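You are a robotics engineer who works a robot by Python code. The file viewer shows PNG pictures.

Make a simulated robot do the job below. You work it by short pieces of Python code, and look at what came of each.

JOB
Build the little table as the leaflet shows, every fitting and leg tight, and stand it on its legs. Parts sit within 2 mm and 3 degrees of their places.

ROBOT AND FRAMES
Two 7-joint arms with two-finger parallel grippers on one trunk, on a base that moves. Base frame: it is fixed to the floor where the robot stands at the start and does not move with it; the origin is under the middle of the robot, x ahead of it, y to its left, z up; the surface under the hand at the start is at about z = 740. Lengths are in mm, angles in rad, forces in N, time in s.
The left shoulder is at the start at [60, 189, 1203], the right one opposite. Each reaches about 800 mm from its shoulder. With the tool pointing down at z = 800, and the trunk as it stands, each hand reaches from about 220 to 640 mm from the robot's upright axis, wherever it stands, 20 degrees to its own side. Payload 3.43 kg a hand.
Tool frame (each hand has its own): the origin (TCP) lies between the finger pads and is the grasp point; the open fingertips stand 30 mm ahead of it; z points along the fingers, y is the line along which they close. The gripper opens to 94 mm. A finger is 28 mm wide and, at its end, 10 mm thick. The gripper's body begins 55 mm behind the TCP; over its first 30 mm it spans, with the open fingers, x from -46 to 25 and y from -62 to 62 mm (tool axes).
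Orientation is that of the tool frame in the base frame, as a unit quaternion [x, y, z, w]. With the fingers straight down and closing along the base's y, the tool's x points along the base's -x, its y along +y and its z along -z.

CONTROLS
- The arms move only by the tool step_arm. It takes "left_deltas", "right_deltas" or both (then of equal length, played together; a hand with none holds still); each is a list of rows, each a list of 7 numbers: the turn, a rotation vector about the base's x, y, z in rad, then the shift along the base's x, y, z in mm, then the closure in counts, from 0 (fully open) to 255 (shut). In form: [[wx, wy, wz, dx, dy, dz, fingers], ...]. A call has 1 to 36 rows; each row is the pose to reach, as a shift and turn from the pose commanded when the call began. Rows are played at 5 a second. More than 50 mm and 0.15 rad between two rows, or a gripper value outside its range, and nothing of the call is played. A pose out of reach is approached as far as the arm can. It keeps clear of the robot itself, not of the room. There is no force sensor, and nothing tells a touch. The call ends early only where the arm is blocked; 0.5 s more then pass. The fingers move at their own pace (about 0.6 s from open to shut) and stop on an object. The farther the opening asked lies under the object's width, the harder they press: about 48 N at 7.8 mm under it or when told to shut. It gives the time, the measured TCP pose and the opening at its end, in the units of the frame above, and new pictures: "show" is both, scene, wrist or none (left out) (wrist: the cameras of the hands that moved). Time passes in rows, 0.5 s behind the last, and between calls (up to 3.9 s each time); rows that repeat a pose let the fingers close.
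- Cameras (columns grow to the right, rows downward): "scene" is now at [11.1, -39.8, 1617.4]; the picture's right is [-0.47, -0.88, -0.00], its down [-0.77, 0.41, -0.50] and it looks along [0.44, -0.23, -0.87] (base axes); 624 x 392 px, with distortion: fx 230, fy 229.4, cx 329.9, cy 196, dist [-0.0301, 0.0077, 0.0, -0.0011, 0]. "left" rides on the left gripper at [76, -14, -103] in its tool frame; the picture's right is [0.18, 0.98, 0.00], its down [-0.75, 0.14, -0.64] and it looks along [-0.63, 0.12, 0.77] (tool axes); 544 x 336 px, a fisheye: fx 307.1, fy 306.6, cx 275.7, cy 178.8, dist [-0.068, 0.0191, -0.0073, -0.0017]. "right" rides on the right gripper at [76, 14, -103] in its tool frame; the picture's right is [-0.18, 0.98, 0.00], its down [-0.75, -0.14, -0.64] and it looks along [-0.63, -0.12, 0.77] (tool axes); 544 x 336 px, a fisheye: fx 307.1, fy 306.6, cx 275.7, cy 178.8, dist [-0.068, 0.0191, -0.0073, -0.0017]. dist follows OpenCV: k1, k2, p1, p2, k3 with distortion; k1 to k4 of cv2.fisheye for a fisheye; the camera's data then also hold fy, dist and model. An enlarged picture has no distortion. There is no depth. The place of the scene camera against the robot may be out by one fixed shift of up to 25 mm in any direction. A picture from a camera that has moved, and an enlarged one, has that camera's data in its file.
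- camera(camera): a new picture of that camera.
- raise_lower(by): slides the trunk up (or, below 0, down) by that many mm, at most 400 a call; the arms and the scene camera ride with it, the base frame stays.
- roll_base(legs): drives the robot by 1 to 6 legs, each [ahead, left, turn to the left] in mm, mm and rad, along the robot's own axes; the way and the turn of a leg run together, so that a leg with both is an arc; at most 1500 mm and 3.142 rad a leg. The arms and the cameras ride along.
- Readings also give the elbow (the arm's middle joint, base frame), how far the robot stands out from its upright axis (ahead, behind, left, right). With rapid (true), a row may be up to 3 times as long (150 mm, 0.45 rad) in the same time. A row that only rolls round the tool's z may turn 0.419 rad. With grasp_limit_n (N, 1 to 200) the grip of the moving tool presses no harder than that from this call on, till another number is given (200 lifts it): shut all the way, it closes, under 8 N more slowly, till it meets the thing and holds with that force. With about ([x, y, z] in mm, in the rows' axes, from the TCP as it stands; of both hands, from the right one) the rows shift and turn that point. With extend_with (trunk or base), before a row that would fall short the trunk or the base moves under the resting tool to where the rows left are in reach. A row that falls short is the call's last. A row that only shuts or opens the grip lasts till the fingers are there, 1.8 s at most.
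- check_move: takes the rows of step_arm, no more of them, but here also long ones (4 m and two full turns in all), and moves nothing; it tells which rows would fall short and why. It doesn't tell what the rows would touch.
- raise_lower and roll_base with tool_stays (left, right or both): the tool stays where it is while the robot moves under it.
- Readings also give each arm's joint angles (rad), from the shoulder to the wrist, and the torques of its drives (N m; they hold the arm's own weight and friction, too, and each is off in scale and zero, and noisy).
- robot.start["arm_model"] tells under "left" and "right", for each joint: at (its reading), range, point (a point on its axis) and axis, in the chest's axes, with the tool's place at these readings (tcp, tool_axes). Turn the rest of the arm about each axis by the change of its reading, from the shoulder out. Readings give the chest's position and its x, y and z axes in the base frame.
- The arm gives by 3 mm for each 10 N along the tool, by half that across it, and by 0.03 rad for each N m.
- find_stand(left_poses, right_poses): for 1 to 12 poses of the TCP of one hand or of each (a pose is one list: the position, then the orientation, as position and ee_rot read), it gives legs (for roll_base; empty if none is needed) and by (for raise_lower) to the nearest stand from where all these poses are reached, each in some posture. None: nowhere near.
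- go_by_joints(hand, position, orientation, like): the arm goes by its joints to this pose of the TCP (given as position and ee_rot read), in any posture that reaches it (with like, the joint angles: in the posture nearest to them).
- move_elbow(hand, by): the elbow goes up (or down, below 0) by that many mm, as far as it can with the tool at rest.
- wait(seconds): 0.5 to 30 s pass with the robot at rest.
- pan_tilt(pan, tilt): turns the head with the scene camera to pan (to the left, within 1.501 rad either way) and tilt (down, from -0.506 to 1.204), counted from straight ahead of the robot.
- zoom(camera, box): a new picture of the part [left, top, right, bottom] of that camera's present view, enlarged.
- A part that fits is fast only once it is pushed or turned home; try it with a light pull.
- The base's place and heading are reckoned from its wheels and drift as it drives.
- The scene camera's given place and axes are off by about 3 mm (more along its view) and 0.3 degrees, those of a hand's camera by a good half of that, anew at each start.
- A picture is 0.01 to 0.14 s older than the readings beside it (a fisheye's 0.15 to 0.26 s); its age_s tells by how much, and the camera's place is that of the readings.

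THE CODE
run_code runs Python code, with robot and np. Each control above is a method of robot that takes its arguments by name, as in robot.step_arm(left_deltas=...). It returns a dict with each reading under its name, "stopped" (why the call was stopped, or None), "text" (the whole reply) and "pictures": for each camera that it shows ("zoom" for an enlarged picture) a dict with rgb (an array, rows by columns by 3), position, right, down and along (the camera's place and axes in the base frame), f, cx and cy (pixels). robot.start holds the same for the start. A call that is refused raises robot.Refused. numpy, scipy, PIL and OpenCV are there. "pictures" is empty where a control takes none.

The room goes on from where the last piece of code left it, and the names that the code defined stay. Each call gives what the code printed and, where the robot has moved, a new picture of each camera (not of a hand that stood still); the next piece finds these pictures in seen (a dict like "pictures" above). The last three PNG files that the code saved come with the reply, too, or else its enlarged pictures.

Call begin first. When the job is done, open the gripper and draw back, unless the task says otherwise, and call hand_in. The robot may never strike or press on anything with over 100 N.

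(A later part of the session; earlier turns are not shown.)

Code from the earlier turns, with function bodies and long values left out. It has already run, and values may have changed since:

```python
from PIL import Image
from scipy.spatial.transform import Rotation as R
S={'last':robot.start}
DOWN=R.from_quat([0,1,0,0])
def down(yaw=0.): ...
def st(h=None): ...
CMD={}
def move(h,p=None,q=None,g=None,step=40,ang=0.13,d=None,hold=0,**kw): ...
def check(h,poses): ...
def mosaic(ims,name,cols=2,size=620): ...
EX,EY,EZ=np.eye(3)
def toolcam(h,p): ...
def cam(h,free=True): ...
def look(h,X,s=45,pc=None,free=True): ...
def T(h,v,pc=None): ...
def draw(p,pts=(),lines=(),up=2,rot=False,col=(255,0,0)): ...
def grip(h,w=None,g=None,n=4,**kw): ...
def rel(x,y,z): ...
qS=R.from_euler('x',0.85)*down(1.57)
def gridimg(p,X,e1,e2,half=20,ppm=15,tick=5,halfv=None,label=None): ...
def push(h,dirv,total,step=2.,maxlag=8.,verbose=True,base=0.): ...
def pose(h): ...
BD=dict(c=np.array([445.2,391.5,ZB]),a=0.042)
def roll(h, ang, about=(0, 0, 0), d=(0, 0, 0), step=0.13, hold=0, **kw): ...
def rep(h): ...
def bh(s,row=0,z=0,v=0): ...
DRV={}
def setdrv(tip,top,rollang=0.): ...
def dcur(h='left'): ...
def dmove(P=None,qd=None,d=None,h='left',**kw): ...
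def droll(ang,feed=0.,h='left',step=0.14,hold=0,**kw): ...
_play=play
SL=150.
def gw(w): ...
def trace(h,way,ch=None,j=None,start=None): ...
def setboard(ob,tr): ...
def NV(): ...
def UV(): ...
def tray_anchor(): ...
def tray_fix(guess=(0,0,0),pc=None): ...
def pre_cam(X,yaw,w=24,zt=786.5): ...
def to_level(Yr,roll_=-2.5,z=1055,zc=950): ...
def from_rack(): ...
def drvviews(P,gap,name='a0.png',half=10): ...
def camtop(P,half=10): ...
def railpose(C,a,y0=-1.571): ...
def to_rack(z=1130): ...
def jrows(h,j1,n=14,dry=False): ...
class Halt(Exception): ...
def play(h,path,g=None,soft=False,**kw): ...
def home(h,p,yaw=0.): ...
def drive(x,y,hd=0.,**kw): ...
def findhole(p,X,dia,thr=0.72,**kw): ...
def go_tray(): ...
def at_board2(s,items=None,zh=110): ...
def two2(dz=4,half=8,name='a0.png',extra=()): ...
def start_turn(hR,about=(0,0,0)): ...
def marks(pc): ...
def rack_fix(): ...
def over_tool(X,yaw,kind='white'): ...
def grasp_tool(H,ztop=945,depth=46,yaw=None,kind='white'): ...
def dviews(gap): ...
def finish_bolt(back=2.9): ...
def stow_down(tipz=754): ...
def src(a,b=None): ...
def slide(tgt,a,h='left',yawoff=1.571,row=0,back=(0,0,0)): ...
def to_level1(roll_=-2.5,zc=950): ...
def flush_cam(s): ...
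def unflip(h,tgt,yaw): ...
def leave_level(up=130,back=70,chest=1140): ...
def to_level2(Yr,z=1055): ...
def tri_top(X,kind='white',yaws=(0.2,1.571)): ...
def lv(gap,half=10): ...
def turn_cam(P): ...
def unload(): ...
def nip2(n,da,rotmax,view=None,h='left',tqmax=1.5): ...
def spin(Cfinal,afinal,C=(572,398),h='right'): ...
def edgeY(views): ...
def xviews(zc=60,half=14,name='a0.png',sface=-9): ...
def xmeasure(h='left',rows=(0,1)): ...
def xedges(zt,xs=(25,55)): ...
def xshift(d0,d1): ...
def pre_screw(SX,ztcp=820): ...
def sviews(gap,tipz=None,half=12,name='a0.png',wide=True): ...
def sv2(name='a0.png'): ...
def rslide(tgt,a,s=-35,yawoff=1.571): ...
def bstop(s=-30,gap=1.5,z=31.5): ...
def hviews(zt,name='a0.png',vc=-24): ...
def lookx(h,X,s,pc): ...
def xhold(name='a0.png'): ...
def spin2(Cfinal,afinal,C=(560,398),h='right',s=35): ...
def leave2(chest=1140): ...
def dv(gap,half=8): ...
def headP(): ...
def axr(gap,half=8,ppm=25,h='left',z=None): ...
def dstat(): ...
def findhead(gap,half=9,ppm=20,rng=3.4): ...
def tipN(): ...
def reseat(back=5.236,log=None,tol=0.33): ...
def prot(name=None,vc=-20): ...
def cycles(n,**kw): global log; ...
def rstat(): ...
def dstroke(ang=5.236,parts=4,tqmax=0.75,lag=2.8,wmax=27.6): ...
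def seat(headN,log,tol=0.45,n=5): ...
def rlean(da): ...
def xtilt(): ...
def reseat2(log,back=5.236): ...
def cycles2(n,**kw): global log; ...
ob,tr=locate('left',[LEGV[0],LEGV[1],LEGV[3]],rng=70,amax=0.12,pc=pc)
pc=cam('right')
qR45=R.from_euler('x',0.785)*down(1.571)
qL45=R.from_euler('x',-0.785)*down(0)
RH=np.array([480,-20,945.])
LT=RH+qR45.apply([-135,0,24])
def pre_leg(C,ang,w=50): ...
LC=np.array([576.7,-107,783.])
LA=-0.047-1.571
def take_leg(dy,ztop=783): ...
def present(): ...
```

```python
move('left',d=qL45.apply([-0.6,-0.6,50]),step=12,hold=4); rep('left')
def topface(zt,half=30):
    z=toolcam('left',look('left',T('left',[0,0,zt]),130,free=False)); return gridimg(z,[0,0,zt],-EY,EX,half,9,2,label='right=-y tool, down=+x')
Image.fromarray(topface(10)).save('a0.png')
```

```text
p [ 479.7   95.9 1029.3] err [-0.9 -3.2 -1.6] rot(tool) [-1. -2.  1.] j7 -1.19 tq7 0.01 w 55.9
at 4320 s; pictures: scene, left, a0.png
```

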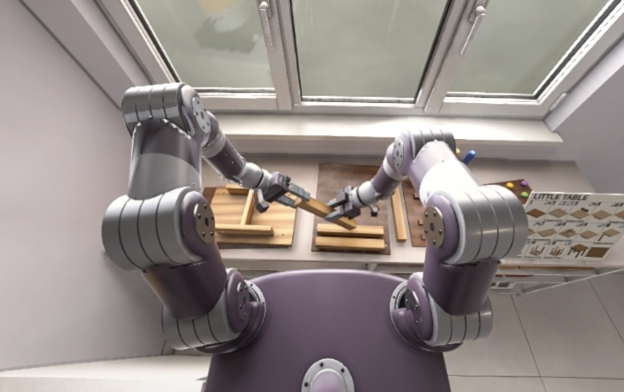

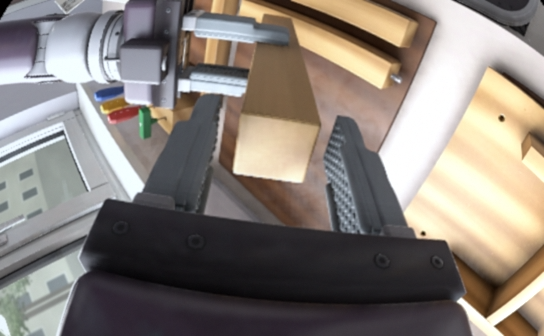

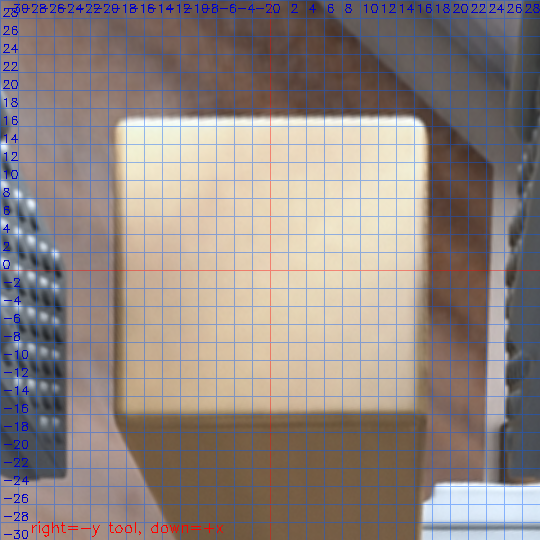

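```python
def handover(adv=3.0):
    move('left',d=qL45.apply([0,0,adv]),hold=1)
    w=grip('left',g=255,n=6); rep('left'); rep('right')
    if not 34<w<37.5: raise Halt('left grip')
    grip('right',60,n=4); move('right',d=-qR45.apply([0,0,75]),step=20,g=0); rep('left')
    move('left',[480,150,1110],down(0),ang=0.1)
handover()
HL=bh(-SL,0)
qV=R.from_euler('z',BD['a'])*qS
print(check('right',[(HL-UV()*75+[0,0,50],qV)]))
move('left',HL+[0,0,7+270+12+25],down(BD['a']),hold=2)
move('right',HL-UV()*130+[0,0,90],qV); move('right',HL-UV()*75+[0,0,50],step=20,hold=4); st()
zr=look('right',HL+[0,0,18],110); draw(zr,[HL],rot=True).save('a0.png')
```

```text
p [ 480.4   93.7 1028.6] err [-0.2 -3.3 -0.2] rot(tool) [-5. -1. -4.] j7 -1.187 tq7 0.03 w 35.3
p [481.1 -21.3 944.4] err [ 1.1 -1.3 -0.6] rot(tool) [-0. -1.  6.] j7 -2.782 tq7 -0.14 w 35.5
p [ 481.    93.6 1026.9] err [ 0.5 -3.4 -1.9] rot(tool) [-13.  -3.  -4.] j7 -1.182 tq7 0.02 w 35.3
every row is in reach
left p [ 462.5  174.2 1085.8] x [-0.999, 0.037, 0.002] z [-0.002, 0.001, -1.0] grip 35.3 j [-0.028, 0.279, 0.276, 2.068, -0.005, 0.518, -0.007]
right p [460.  102.7 819.3] x [-0.031, -0.667, -0.745] z [0.026, 0.744, -0.667] grip 94.1 j [-0.429, 0.983, 1.194, 0.714, 1.808, 0.756, -2.805]
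base [84.114, -8.091, 0.004] chest z 1241.4 out [443.0, 263.0, 257.0, 275.0] t 4331.7 stopped None
at 4332 s; pictures: scene, right, left, a0.png
```

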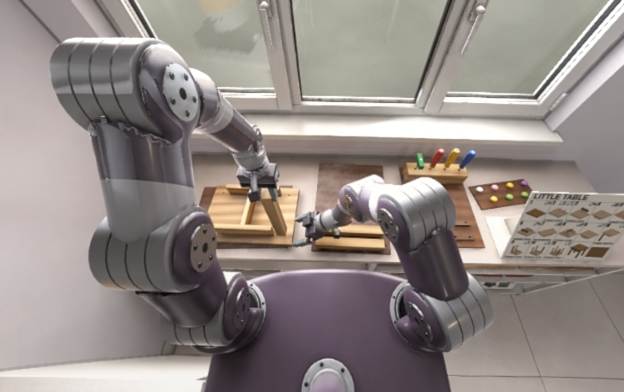

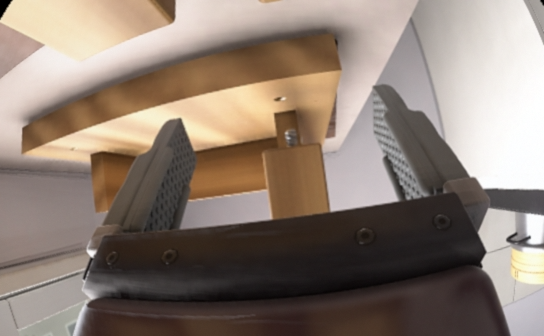

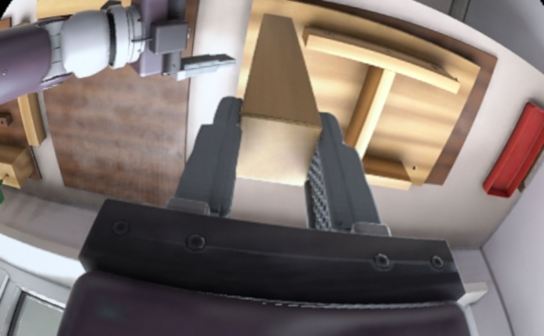

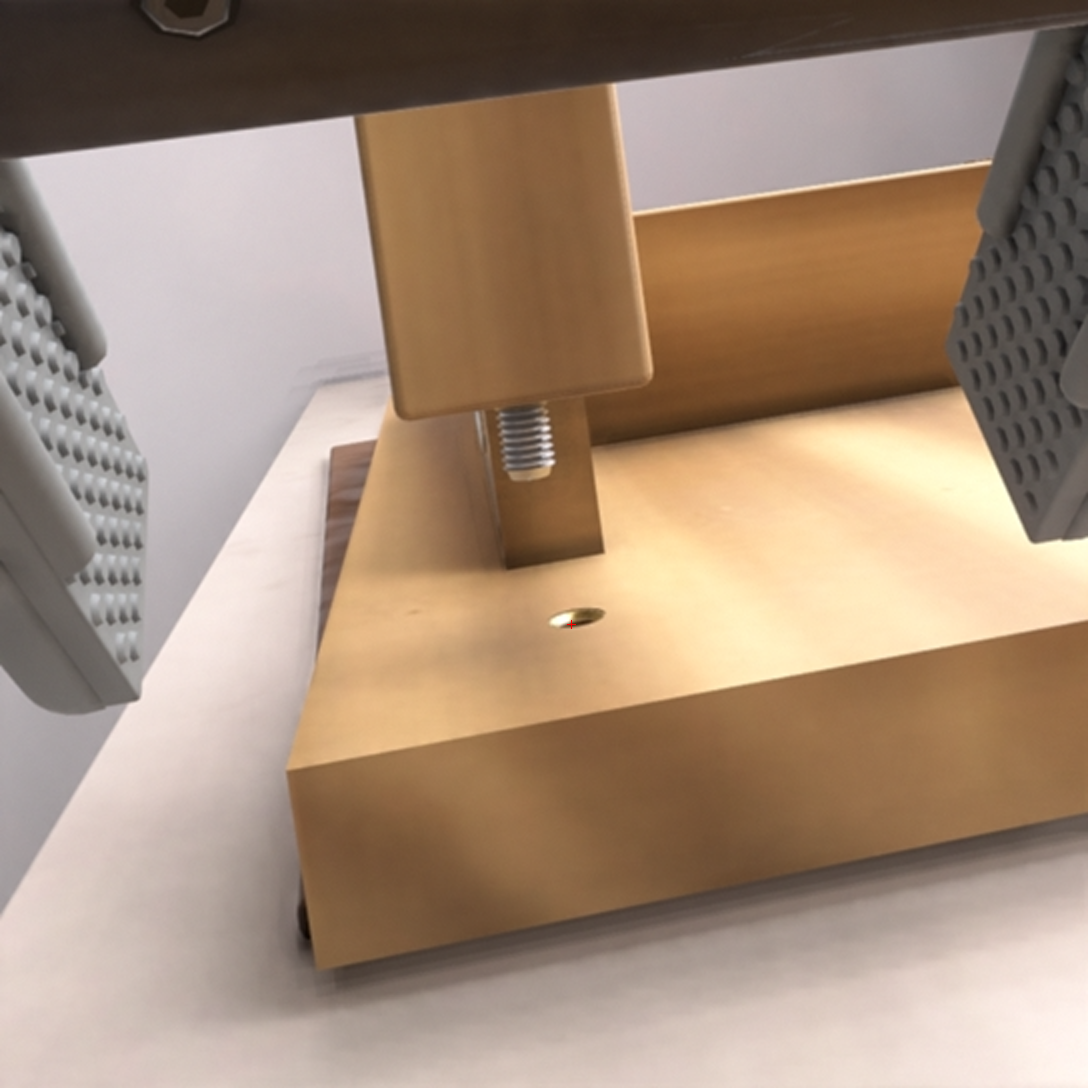

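```python
def lview(HL,dz=8,half=14,ppm=16):
    z=look('right',HL+[0,0,dz],45,free=False); return gridimg(z,HL+[0,0,dz],NV(),-EZ,half,ppm,2,label='right=+N, board at -%d'%dz)
move('left',d=[0,0,-15],step=8,hold=4); ims=[lview(HL)]; ps=[pose('left')]
for k in range(2):
    roll('left',-1.571,step=0.15,hold=5); ims.append(lview(HL)); ps.append(pose('left'))
for p,q in ps:
    t_=p+q.apply([0,0,290])-HL; print('axis at 290: N %.1f U %.1f Z %.1f'%(t_@NV(),t_@UV(),t_[2]))
mosaic(ims,'a0.png',3,448); st('left')
```

```text
NOTE: ['left hand out of reach, approached as far as the arm can: row 11 (row 11: joint 7 at its end (1 is at the shoulder); short by 2.0 mm and 0.052 rad)']
Traceback (most recent call last):
  File "code426", line 5, in <module>
    roll('left',-1.571,step=0.15,hold=5); ims.append(lview(HL)); ps.append(pose('left'))
    ~~~~^^^^^^^^^^^^^^^^^^^^^^^^^^^^^^^^
  File "code46", line 8, in roll
    return play(h,path+[path[-1]]*hold,**kw)
  File "code201", line 6, in play
    if not soft: raise Halt('move did not finish: %s'%(r.get('extra') or r['stopped']))
                 ^^^^^^^^^^^^^^^^^^^^^^^^^^^^^^^^^^^^^^^^^^^^^^^^^^^^^^^^^^^^^^^^^^^^^^
Halt: move did not finish: ['left hand out of reach, approached as far as the arm can: row 11 (row 11: joint 7 at its end (1 is at the shoulder); short by 2.0 mm and 0.052 rad)']
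at 4340 s; pictures: scene, left, 6569_zoom.png, 6572_zoom.png
```

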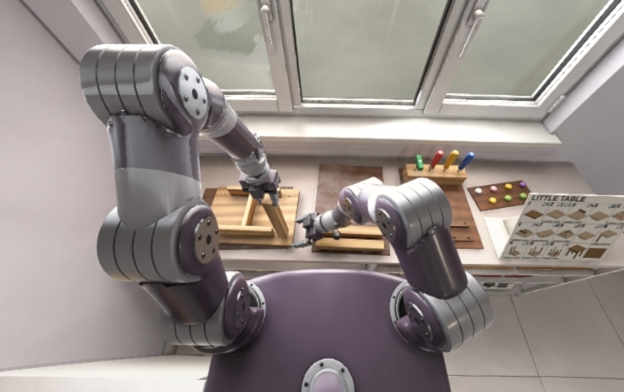

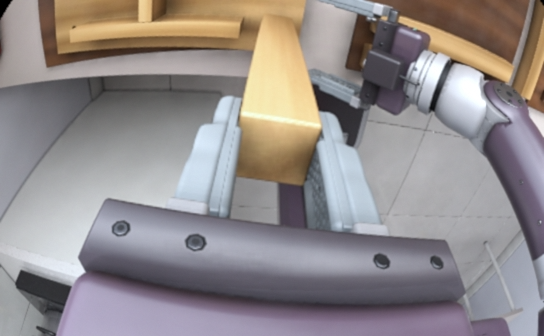

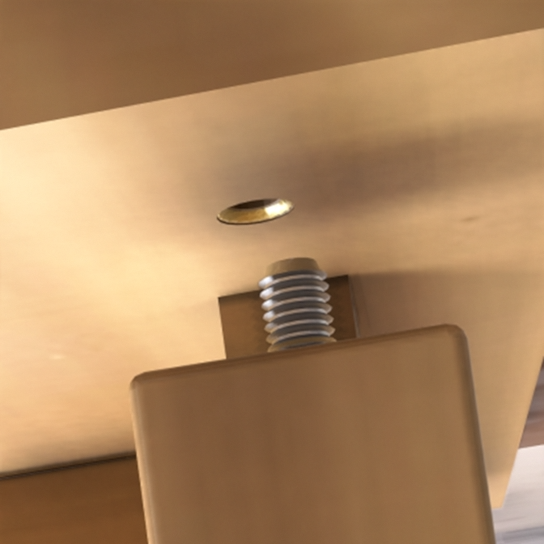

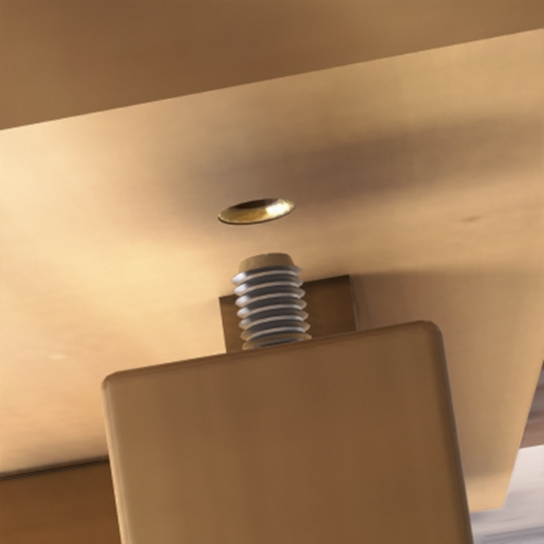

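```python
move('left',HL+[0,0,7+270+12+10],down(BD['a']+2.93),hold=5); ims.append(lview(HL)); ps.append(pose('left'))
for p,q in ps:
    t_=p+q.apply([0,0,290])-HL; print('axis at 290: N %.1f U %.1f Z %.1f'%(t_@NV(),t_@UV(),t_[2]),'x·N %.2f y·N %.2f'%(q.apply(EX)@NV(),q.apply(EY)@NV()))
mosaic(ims,'a0.png',3,448); st('left')
```

```text
axis at 290: N -0.8 U -1.8 Z 8.6 x·N -1.00 y·N -0.00
axis at 290: N -0.7 U -2.6 Z 9.0 x·N 0.00 y·N -1.00
axis at 290: N 0.4 U -1.5 Z 11.7 x·N 0.98 y·N -0.21
left p [ 464.6  177.5 1072.9] x [0.969, -0.246, 0.001] z [-0.001, -0.008, -1.0] grip 35.3 j [-0.012, 0.333, 0.302, 2.061, 0.017, 0.443, 2.883]
at 4341 s; pictures: scene, left, a0.png
```

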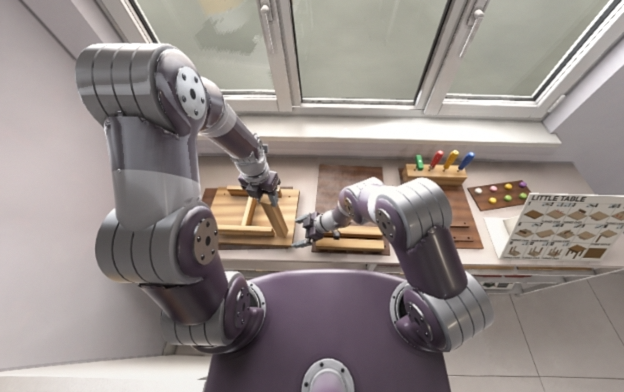

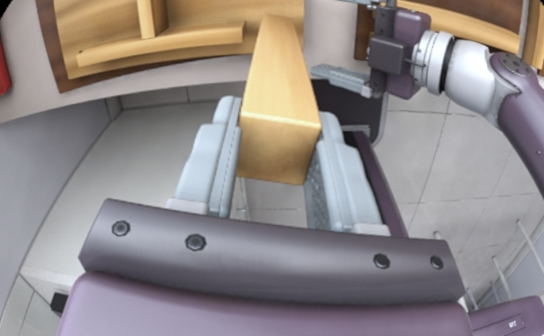

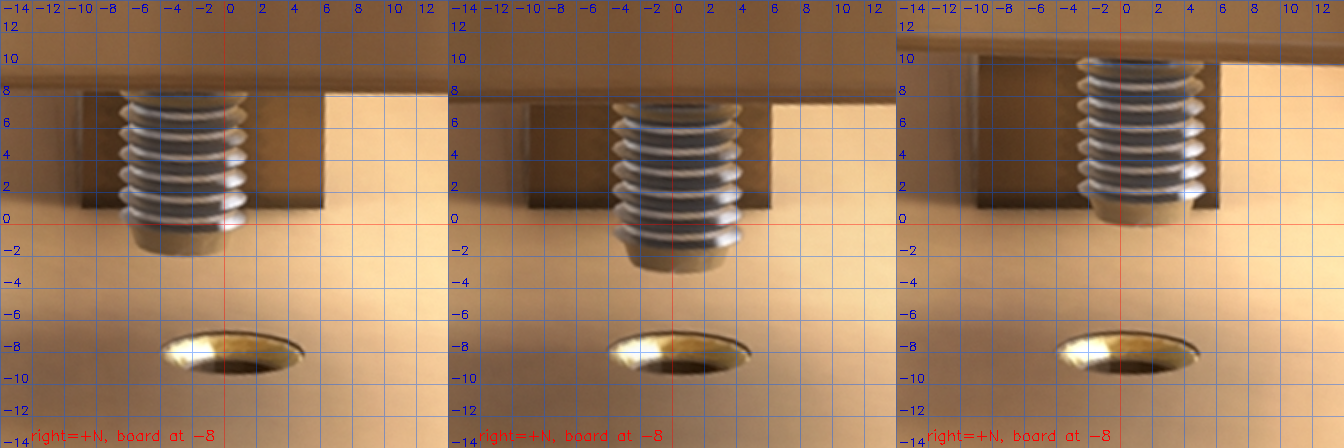

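```python
setdrv([1.2,-1.7,290.5],[0,0,8])
def tipR(): p,q=pose('left'); return p+q.apply(DRV['tip'])
def legto(HL,dz,bias=(1.1,0),yaw=None,n=3,tol=0.6):
    tg=HL+NV()*bias[0]+UV()*bias[1]+[0,0,dz]
    dmove(tg,None if yaw is None else down(yaw),step=6,hold=3)
    for k in range(n):
        e=tg-tipR(); e[2]=0
        if np.abs(e).max()<tol: break
        dmove(d=e*0.7,hold=2)
    t_=tipR()-HL; print('tip N %.1f U %.1f Z %.1f'%(t_@NV(),t_@UV(),t_[2]),S['last']['left_joint angles'][6])
legto(HL,2.5,yaw=BD['a']+2.9); ims=[lview(HL,4,10,22)]
z=look('left',HL+[0,0,10],70,free=False); ims.append(gridimg(z,HL+[0,0,15],-UV(),-NV(),44,5,4)); mosaic(ims,'a0.png',2,440)
```

```text
tip N 1.1 U -0.1 Z 4.4 2.854
at 4344 s; pictures: scene, left, a0.png
```

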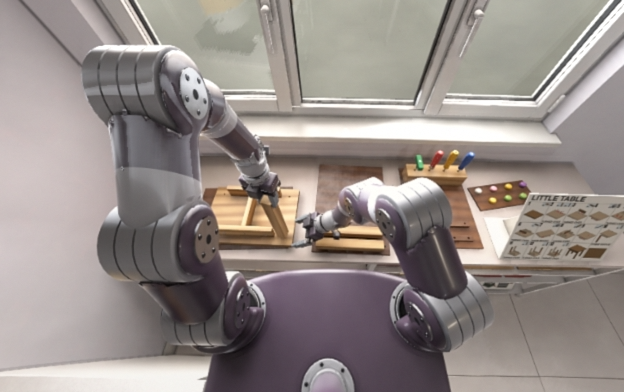

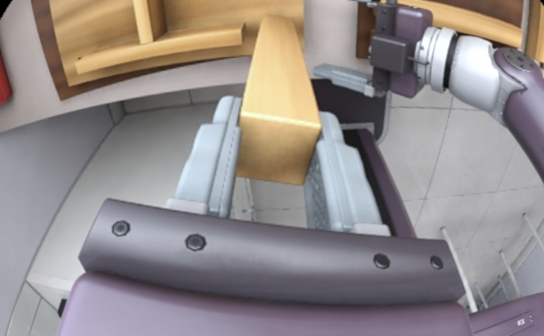

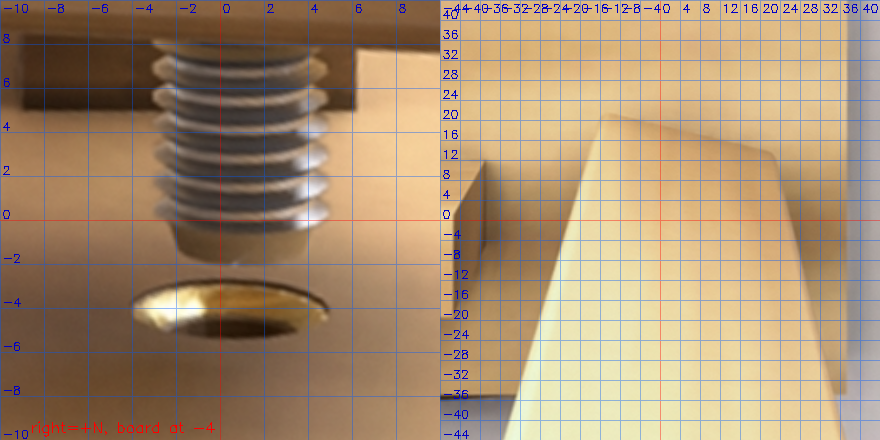

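```python
def ltop(HL,zb=15):
    z=look('left',HL+[0,0,10],70,free=False)
    return [gridimg(z,HL+[0,0,zb],-UV(),-NV(),44,6,4,halfv=36,label='plane of the leg end'),gridimg(z,HL,-UV(),-NV(),44,6,4,halfv=36,label='board plane: rail end -35, edge +40')]
dmove(d=UV()*3.5-NV()*0.3+[0,0,-1.5],hold=4); t_=tipR()-HL; print('tip N %.1f U %.1f Z %.1f'%(t_@NV(),t_@UV(),t_[2]))
a=lview(HL,4,10,22); b_=ltop(HL,15.5)
Image.fromarray(np.hstack([a[:432]]+b_)).save('a0.png')
```

```text
tip N 1.0 U 4.8 Z 1.5
at 4345 s; pictures: scene, left, a0.png
```

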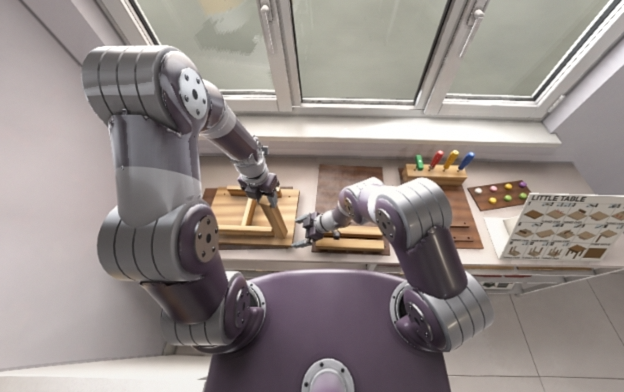

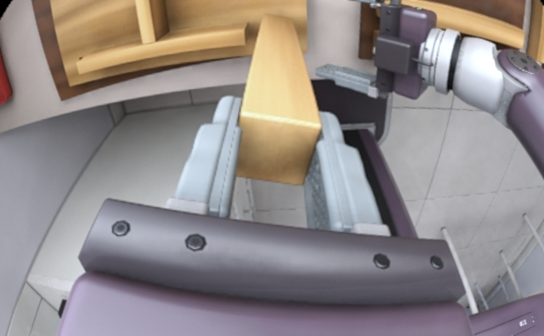

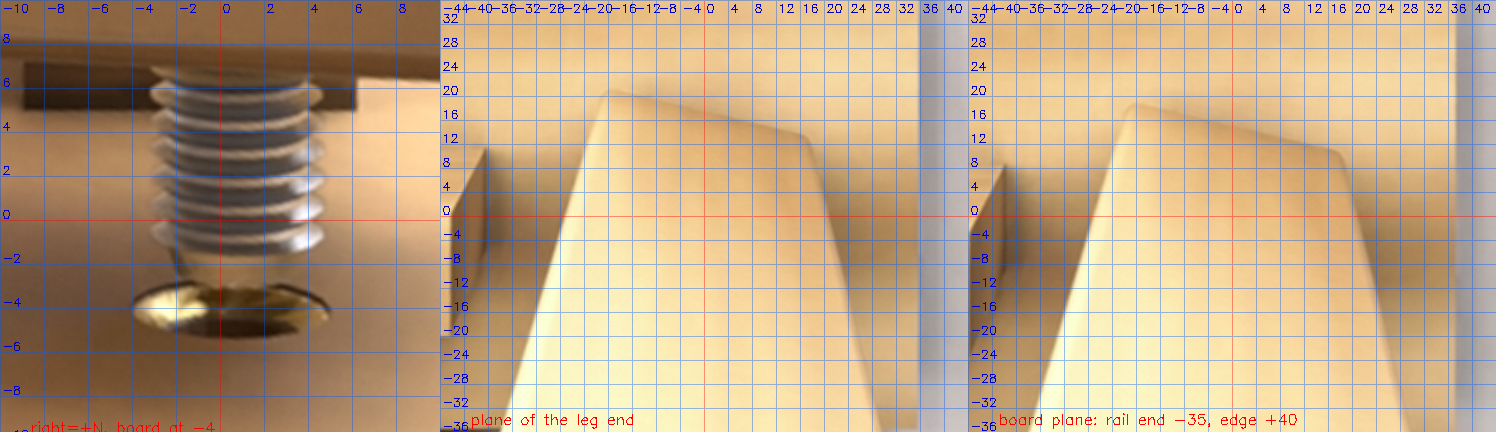

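```python
import inspect,time
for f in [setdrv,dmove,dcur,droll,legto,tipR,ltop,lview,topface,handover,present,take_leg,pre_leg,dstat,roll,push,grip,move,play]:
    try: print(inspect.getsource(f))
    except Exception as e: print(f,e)
```

```text
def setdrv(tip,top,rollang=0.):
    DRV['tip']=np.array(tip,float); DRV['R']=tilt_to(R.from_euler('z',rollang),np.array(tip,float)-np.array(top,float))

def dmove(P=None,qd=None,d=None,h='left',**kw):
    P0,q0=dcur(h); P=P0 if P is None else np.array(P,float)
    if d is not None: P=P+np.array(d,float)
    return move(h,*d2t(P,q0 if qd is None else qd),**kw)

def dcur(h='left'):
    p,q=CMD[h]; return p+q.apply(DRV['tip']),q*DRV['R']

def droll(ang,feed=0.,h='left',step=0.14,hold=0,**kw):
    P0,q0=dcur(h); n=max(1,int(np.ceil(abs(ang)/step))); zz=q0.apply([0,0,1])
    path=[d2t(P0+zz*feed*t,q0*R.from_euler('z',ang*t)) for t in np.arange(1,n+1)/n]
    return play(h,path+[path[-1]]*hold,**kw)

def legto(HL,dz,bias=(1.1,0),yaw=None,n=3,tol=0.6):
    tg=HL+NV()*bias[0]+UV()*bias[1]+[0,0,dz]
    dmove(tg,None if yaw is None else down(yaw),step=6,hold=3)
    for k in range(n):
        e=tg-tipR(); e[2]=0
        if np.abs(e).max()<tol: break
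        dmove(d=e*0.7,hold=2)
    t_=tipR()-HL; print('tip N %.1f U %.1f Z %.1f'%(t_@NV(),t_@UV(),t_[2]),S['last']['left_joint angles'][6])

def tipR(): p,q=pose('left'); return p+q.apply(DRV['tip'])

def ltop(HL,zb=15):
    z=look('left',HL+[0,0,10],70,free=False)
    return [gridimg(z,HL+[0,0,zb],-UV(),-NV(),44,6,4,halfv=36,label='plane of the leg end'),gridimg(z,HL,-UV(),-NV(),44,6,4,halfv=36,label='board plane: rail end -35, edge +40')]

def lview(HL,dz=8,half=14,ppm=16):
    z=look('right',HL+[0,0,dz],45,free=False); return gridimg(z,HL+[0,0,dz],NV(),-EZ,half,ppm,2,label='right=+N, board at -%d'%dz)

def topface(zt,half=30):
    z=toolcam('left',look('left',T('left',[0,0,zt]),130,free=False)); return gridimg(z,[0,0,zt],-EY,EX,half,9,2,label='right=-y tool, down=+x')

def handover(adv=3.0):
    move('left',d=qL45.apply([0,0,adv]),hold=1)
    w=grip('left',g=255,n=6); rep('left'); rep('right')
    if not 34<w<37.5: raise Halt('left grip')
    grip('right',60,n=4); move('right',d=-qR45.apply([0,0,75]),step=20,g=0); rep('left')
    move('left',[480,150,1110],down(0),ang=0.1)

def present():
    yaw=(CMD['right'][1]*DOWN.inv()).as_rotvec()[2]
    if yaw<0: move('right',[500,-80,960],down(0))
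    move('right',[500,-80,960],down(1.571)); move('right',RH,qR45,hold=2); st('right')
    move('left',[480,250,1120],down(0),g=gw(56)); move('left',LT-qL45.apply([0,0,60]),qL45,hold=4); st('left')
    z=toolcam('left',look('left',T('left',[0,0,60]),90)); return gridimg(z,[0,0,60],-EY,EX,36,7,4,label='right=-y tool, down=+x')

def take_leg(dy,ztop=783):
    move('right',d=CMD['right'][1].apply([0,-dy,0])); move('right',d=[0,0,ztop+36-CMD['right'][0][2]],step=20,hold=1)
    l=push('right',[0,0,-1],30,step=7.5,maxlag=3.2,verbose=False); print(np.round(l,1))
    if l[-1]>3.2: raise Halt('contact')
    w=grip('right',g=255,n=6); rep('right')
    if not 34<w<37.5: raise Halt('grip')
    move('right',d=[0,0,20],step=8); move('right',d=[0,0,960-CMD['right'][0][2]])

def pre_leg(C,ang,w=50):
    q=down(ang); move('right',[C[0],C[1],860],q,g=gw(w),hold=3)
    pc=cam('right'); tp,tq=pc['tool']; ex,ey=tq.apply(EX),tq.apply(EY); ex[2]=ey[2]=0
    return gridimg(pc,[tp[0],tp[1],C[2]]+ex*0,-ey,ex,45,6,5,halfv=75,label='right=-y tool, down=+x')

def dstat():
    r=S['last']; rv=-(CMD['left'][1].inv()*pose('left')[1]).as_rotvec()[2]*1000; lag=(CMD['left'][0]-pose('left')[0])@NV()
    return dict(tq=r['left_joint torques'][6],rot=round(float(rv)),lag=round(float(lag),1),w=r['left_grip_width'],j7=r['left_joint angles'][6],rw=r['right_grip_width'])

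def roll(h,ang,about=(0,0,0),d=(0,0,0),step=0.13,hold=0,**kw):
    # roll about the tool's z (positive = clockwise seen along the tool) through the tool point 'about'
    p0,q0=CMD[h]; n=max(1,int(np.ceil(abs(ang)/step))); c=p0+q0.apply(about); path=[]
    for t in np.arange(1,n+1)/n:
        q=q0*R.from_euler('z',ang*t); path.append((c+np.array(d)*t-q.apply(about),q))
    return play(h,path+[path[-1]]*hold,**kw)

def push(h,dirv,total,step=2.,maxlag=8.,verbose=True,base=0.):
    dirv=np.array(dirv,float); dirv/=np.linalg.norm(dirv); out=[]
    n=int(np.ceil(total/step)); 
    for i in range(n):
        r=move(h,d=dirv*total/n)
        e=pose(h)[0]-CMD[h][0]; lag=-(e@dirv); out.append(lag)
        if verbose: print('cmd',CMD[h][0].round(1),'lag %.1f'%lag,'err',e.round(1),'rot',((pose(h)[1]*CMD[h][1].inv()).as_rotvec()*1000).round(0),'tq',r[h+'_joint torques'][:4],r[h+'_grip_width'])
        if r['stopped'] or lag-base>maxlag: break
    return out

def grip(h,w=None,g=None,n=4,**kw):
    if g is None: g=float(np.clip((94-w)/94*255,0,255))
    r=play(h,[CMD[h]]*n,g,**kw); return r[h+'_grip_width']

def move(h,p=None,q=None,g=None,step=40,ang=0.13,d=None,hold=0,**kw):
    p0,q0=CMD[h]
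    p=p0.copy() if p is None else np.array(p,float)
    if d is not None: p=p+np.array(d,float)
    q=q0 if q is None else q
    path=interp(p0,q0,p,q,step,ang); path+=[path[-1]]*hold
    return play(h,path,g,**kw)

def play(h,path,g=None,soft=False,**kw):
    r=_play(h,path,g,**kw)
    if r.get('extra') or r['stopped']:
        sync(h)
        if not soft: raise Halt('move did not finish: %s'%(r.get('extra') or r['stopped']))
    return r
at 4345 s; pictures: none, as the robot has not moved
```

```python
print(HL,DRV,CMD['left'][0],pose('left')[0],S['last']['left_joint angles'])
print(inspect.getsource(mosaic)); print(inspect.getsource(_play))
dmove(d=-UV()*0.8,hold=4)
t_=tipR()-HL; print('tip N %.1f U %.1f Z %.1f'%(t_@NV(),t_@UV(),t_[2]))
mosaic([lview(HL,4)]+ltop(HL,15))
```

```text
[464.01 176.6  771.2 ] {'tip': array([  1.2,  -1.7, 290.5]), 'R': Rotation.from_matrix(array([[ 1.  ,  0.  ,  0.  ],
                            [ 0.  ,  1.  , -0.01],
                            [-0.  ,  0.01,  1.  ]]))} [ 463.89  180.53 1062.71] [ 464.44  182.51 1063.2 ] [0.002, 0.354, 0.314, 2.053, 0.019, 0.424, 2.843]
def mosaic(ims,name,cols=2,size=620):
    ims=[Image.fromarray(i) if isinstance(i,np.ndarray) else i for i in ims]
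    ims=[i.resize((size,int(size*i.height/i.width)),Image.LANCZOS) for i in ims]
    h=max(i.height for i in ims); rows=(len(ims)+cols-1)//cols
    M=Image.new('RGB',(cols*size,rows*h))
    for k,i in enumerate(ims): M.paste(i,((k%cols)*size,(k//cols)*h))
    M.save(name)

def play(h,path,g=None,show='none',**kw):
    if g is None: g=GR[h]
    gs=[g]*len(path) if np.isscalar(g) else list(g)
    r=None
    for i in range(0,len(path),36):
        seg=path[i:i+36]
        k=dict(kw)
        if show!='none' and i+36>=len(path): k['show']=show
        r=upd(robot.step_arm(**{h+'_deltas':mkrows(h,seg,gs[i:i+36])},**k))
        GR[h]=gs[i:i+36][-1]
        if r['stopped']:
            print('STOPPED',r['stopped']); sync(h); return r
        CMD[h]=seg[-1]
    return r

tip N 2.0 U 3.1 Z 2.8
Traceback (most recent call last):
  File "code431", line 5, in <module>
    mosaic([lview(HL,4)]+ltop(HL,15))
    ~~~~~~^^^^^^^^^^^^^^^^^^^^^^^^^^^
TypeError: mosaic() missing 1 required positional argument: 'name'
at 4346 s; pictures: scene, 6595_zoom.png, 6597_zoom.png
```

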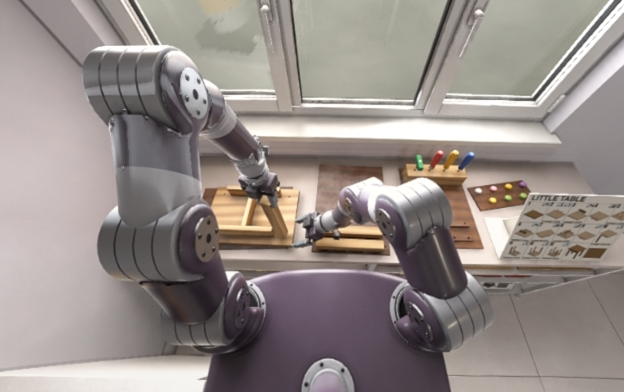

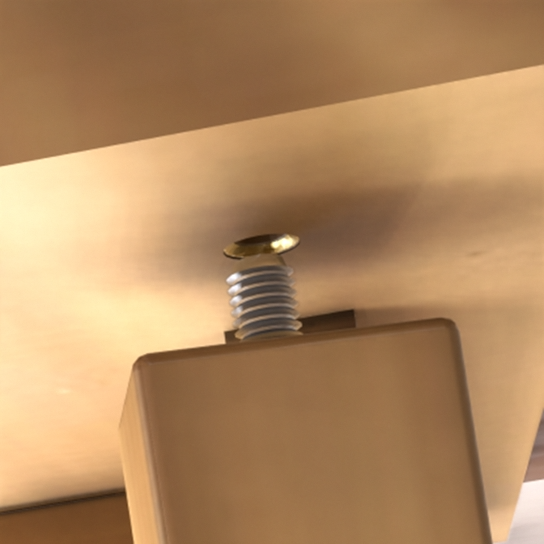

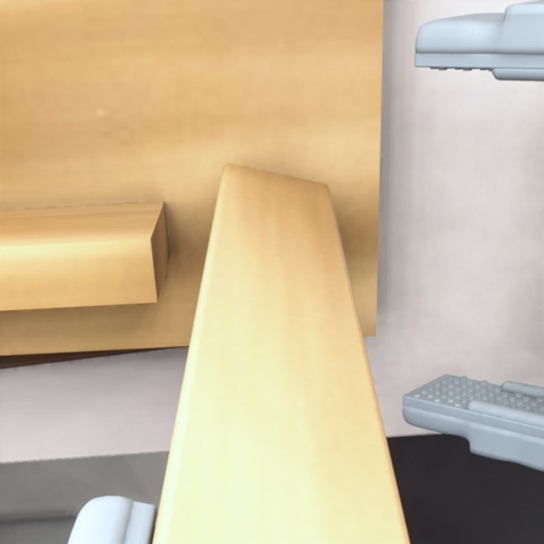

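```python
mosaic([lview(HL,4)]+ltop(HL,15),'m.png')
```

```text
at 4346 s; pictures: m.png
```

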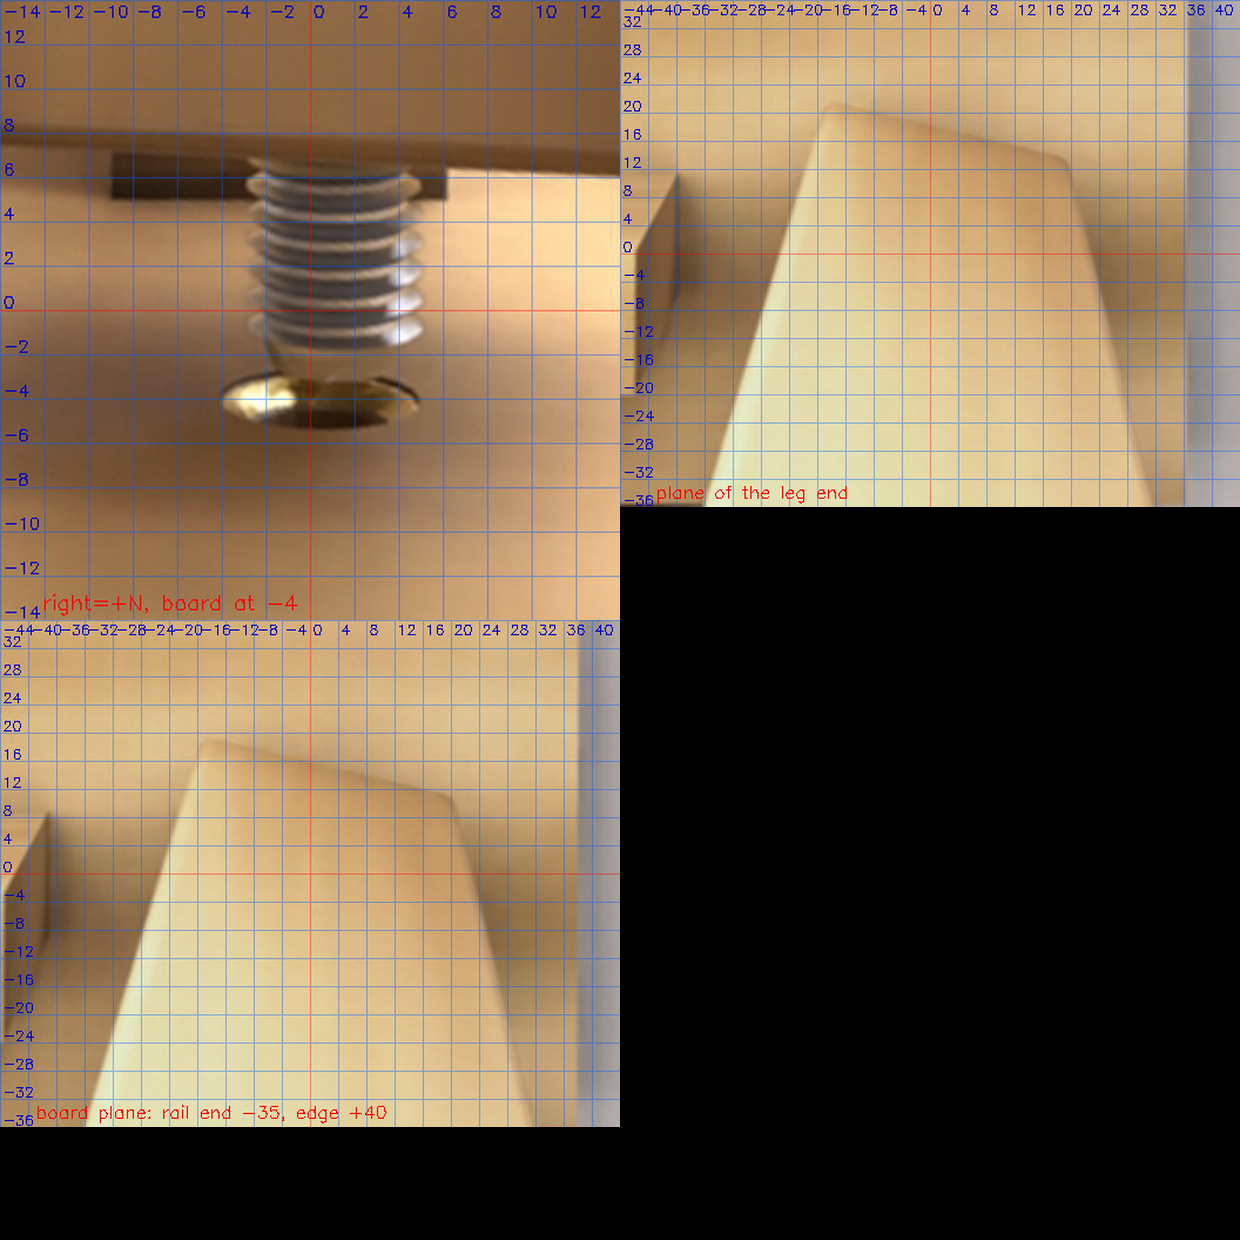

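```python
dmove(d=UV()*0.4-NV()*0.4,hold=2)
def lrep(tag=''):
    t_=tipR()-HL; e=pose('left')[0]-CMD['left'][0]; r=S['last']
    rv=(CMD['left'][1].inv()*pose('left')[1]).as_rotvec()*1000
    print(tag,'tip N %.1f U %.1f Z %.1f | err N %.1f U %.1f Z %.1f | rot'%(t_@NV(),t_@UV(),t_[2],e@NV(),e@UV(),e[2]),rv.round(0),'tq7',r['left_joint torques'][6],'j7',r['left_joint angles'][6],'w',r['left_grip_width'])
lrep()
for k in range(6):
    dmove(d=[0,0,-1.2],hold=1); lrep()
    if (pose('left')[0]-CMD['left'][0])[2]>3.2: break
dmove(d=[0,0,0],hold=2)
mosaic([lview(HL,4)]+ltop(HL,12),'m.png')
```

```text
tip N 1.9 U 3.6 Z 2.8 | err N 1.8 U 1.2 Z 1.8 | rot [-3.  4. -5.] tq7 -0.06 j7 2.847 w 35.3
 tip N 0.8 U 3.5 Z 0.2 | err N 0.7 U 1.1 Z 0.4 | rot [-3.  4. -5.] tq7 -0.04 j7 2.847 w 35.3
 tip N 3.0 U 3.0 Z 1.1 | err N 2.2 U 1.1 Z 2.5 | rot [-4.  6. -5.] tq7 -0.01 j7 2.845 w 35.3
 tip N 1.3 U 2.6 Z -1.0 | err N 1.2 U 0.1 Z 1.6 | rot [-3.  4. -5.] tq7 0.05 j7 2.845 w 35.3
 tip N 1.4 U 2.7 Z -1.1 | err N 0.8 U 0.2 Z 2.7 | rot [-2.  5. -5.] tq7 0.06 j7 2.847 w 35.3
 tip N 0.7 U 3.0 Z -0.6 | err N -0.1 U 1.1 Z 4.4 | rot [-4.  6. -7.] tq7 0.02 j7 2.841 w 35.3
at 4350 s; pictures: scene, left, m.png
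```

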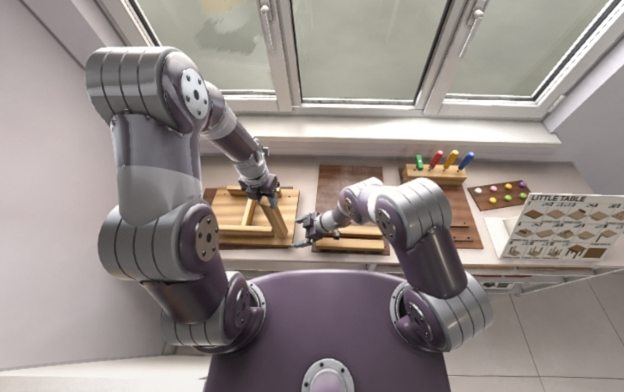

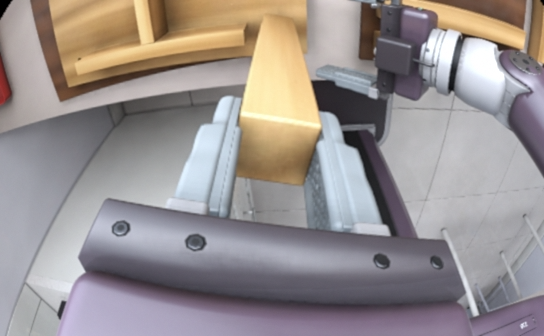

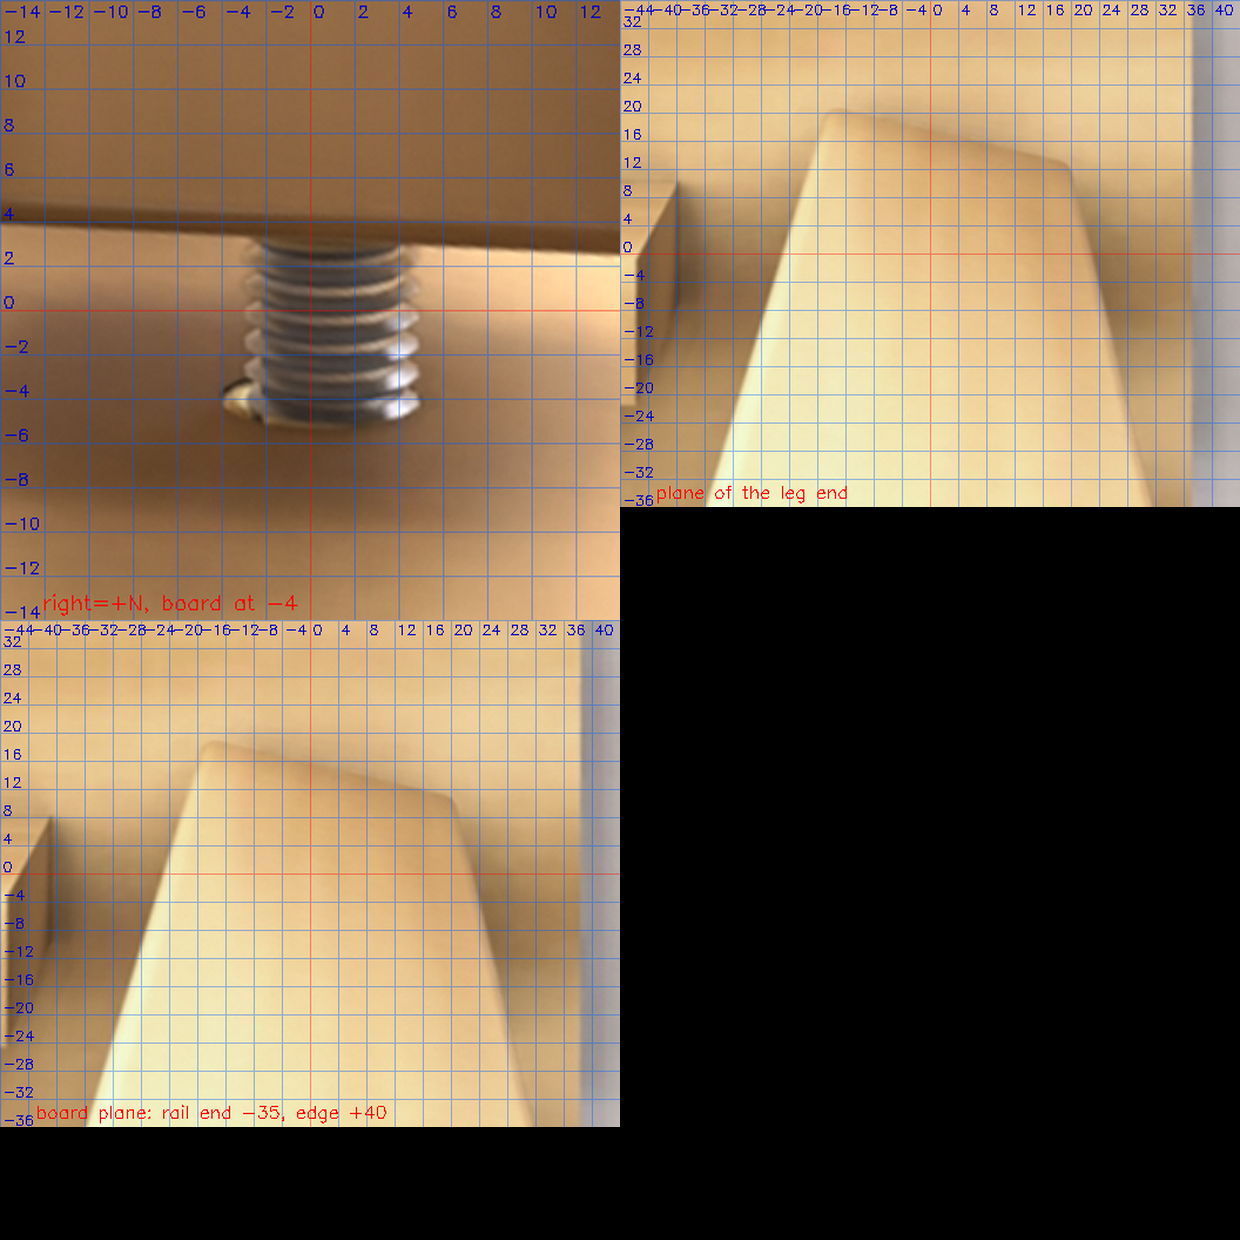

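```python
ims=[]
for k in range(6):
    droll(0.95,feed=0.19,step=0.12,hold=1); lrep(k)
    if k in(1,3,5): ims.append(lview(HL,4))
    if abs(dstat()['rot'])>35: break
mosaic(ims,'m.png')
```

```text
0 tip N 1.6 U 2.9 Z -1.5 | err N 1.7 U 0.6 Z 3.7 | rot [ 0.  5. -3.] tq7 0.02 j7 1.906 w 35.3
1 tip N 1.7 U 2.2 Z -0.6 | err N 1.6 U 0.7 Z 4.8 | rot [ 6.  4. -3.] tq7 0.09 j7 0.969 w 35.3
2 tip N 1.7 U 2.1 Z -0.9 | err N 1.7 U 0.5 Z 4.7 | rot [ 6. -2. -2.] tq7 -0.01 j7 0.016 w 35.3
3 tip N 0.2 U 4.0 Z -1.9 | err N 1.3 U 0.4 Z 3.9 | rot [ 1.  1. -7.] tq7 0.02 j7 -0.927 w 35.3
4 tip N 0.2 U 5.1 Z -1.9 | err N 0.8 U 1.0 Z 4.0 | rot [ 0.  2. -1.] tq7 -0.03 j7 -1.894 w 35.3
5 tip N 1.7 U 3.4 Z -1.0 | err N 0.3 U 1.0 Z 5.1 | rot [-6.  5. -1.] tq7 0.03 j7 -2.866 w 35.3
at 4362 s; pictures: scene, left, m.png
```

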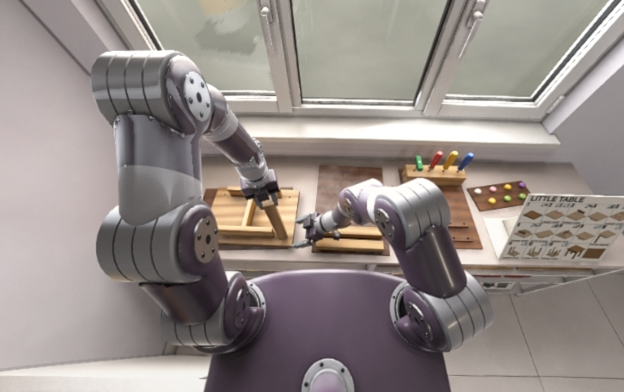

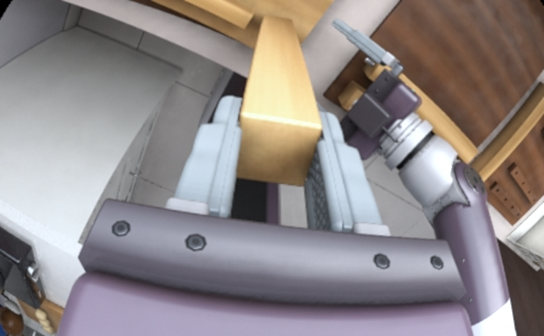

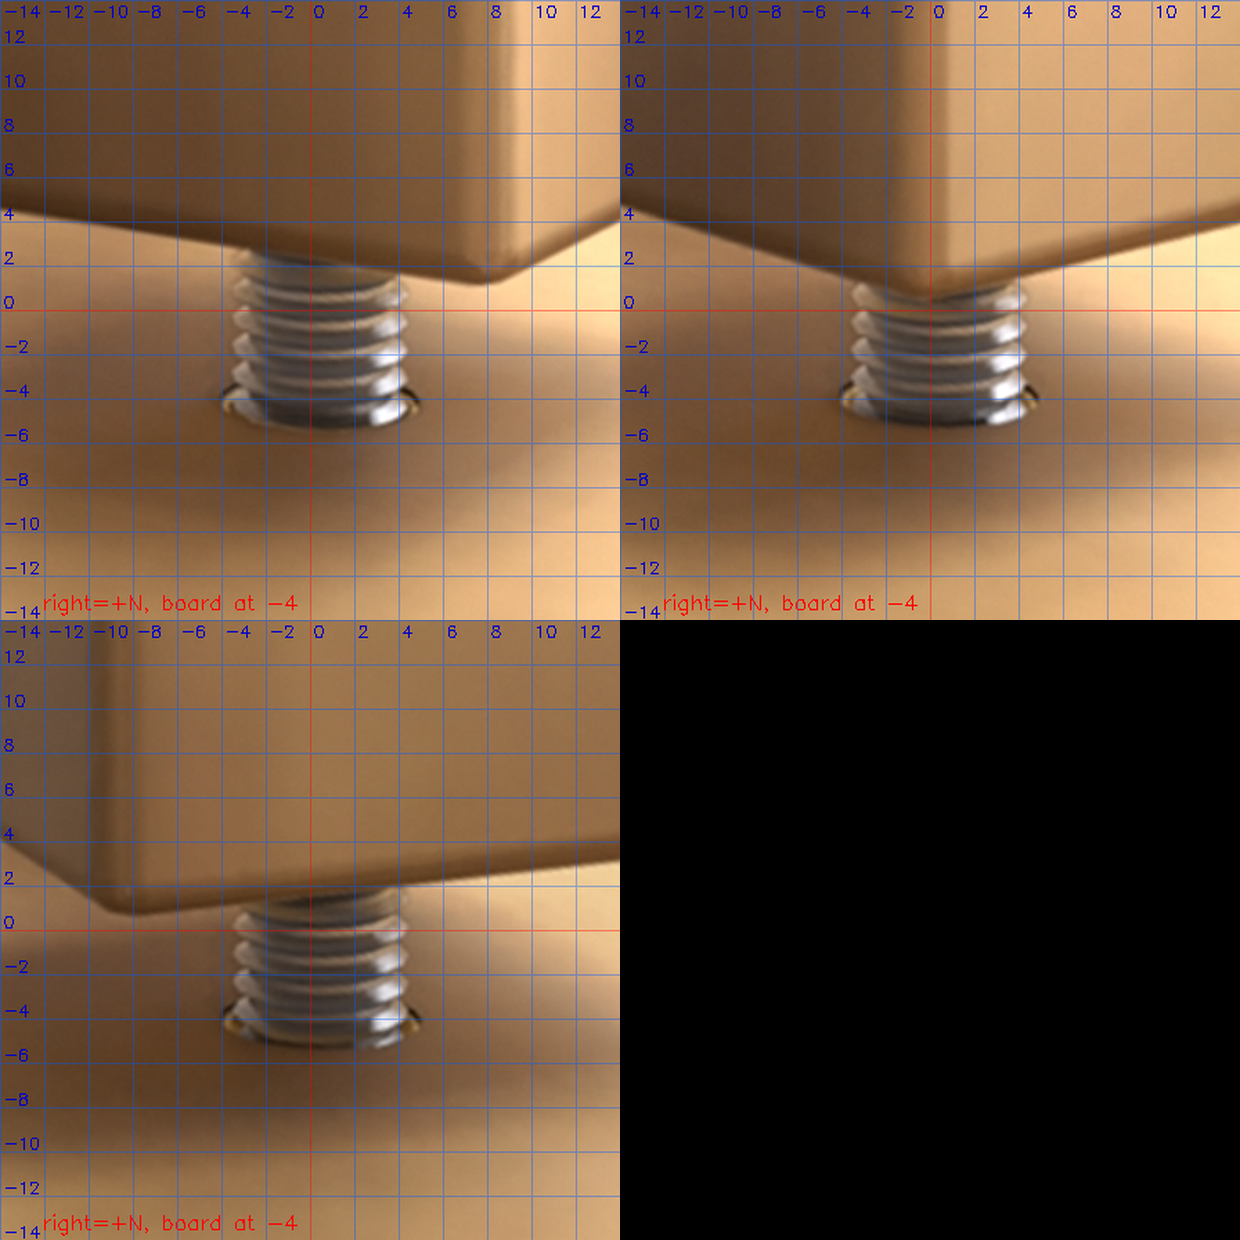

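```python
for k in range(5):
    dmove(d=[0,0,1.7],hold=1); lrep(k)
    if (pose('left')[0]-CMD['left'][0])[2]<-2.5: break
dmove(d=[0,0,0],hold=2); lrep()
mosaic([lview(HL,4)],'m.png')
```

```text
0 tip N 1.7 U 3.4 Z -1.1 | err N 0.3 U 1.0 Z 3.3 | rot [-6.  5. -1.] tq7 0.01 j7 -2.864 w 35.3
1 tip N 1.7 U 2.9 Z -1.8 | err N -0.1 U 0.2 Z 0.9 | rot [-6.  7. -3.] tq7 0.05 j7 -2.859 w 35.3
2 tip N 0.7 U 4.0 Z -2.1 | err N -0.6 U 1.6 Z -1.1 | rot [-6.  5. -3.] tq7 -0.07 j7 -2.864 w 35.3
3 tip N 0.4 U 4.1 Z -1.9 | err N -0.1 U 1.4 Z -2.6 | rot [-4.  3. -3.] tq7 0.03 j7 -2.859 w 35.3
 tip N -0.7 U 4.1 Z -1.7 | err N 0.1 U 1.4 Z -2.4 | rot [-3. -1. -3.] tq7 -0.05 j7 -2.857 w 35.3
at 4365 s; pictures: scene, m.png
```

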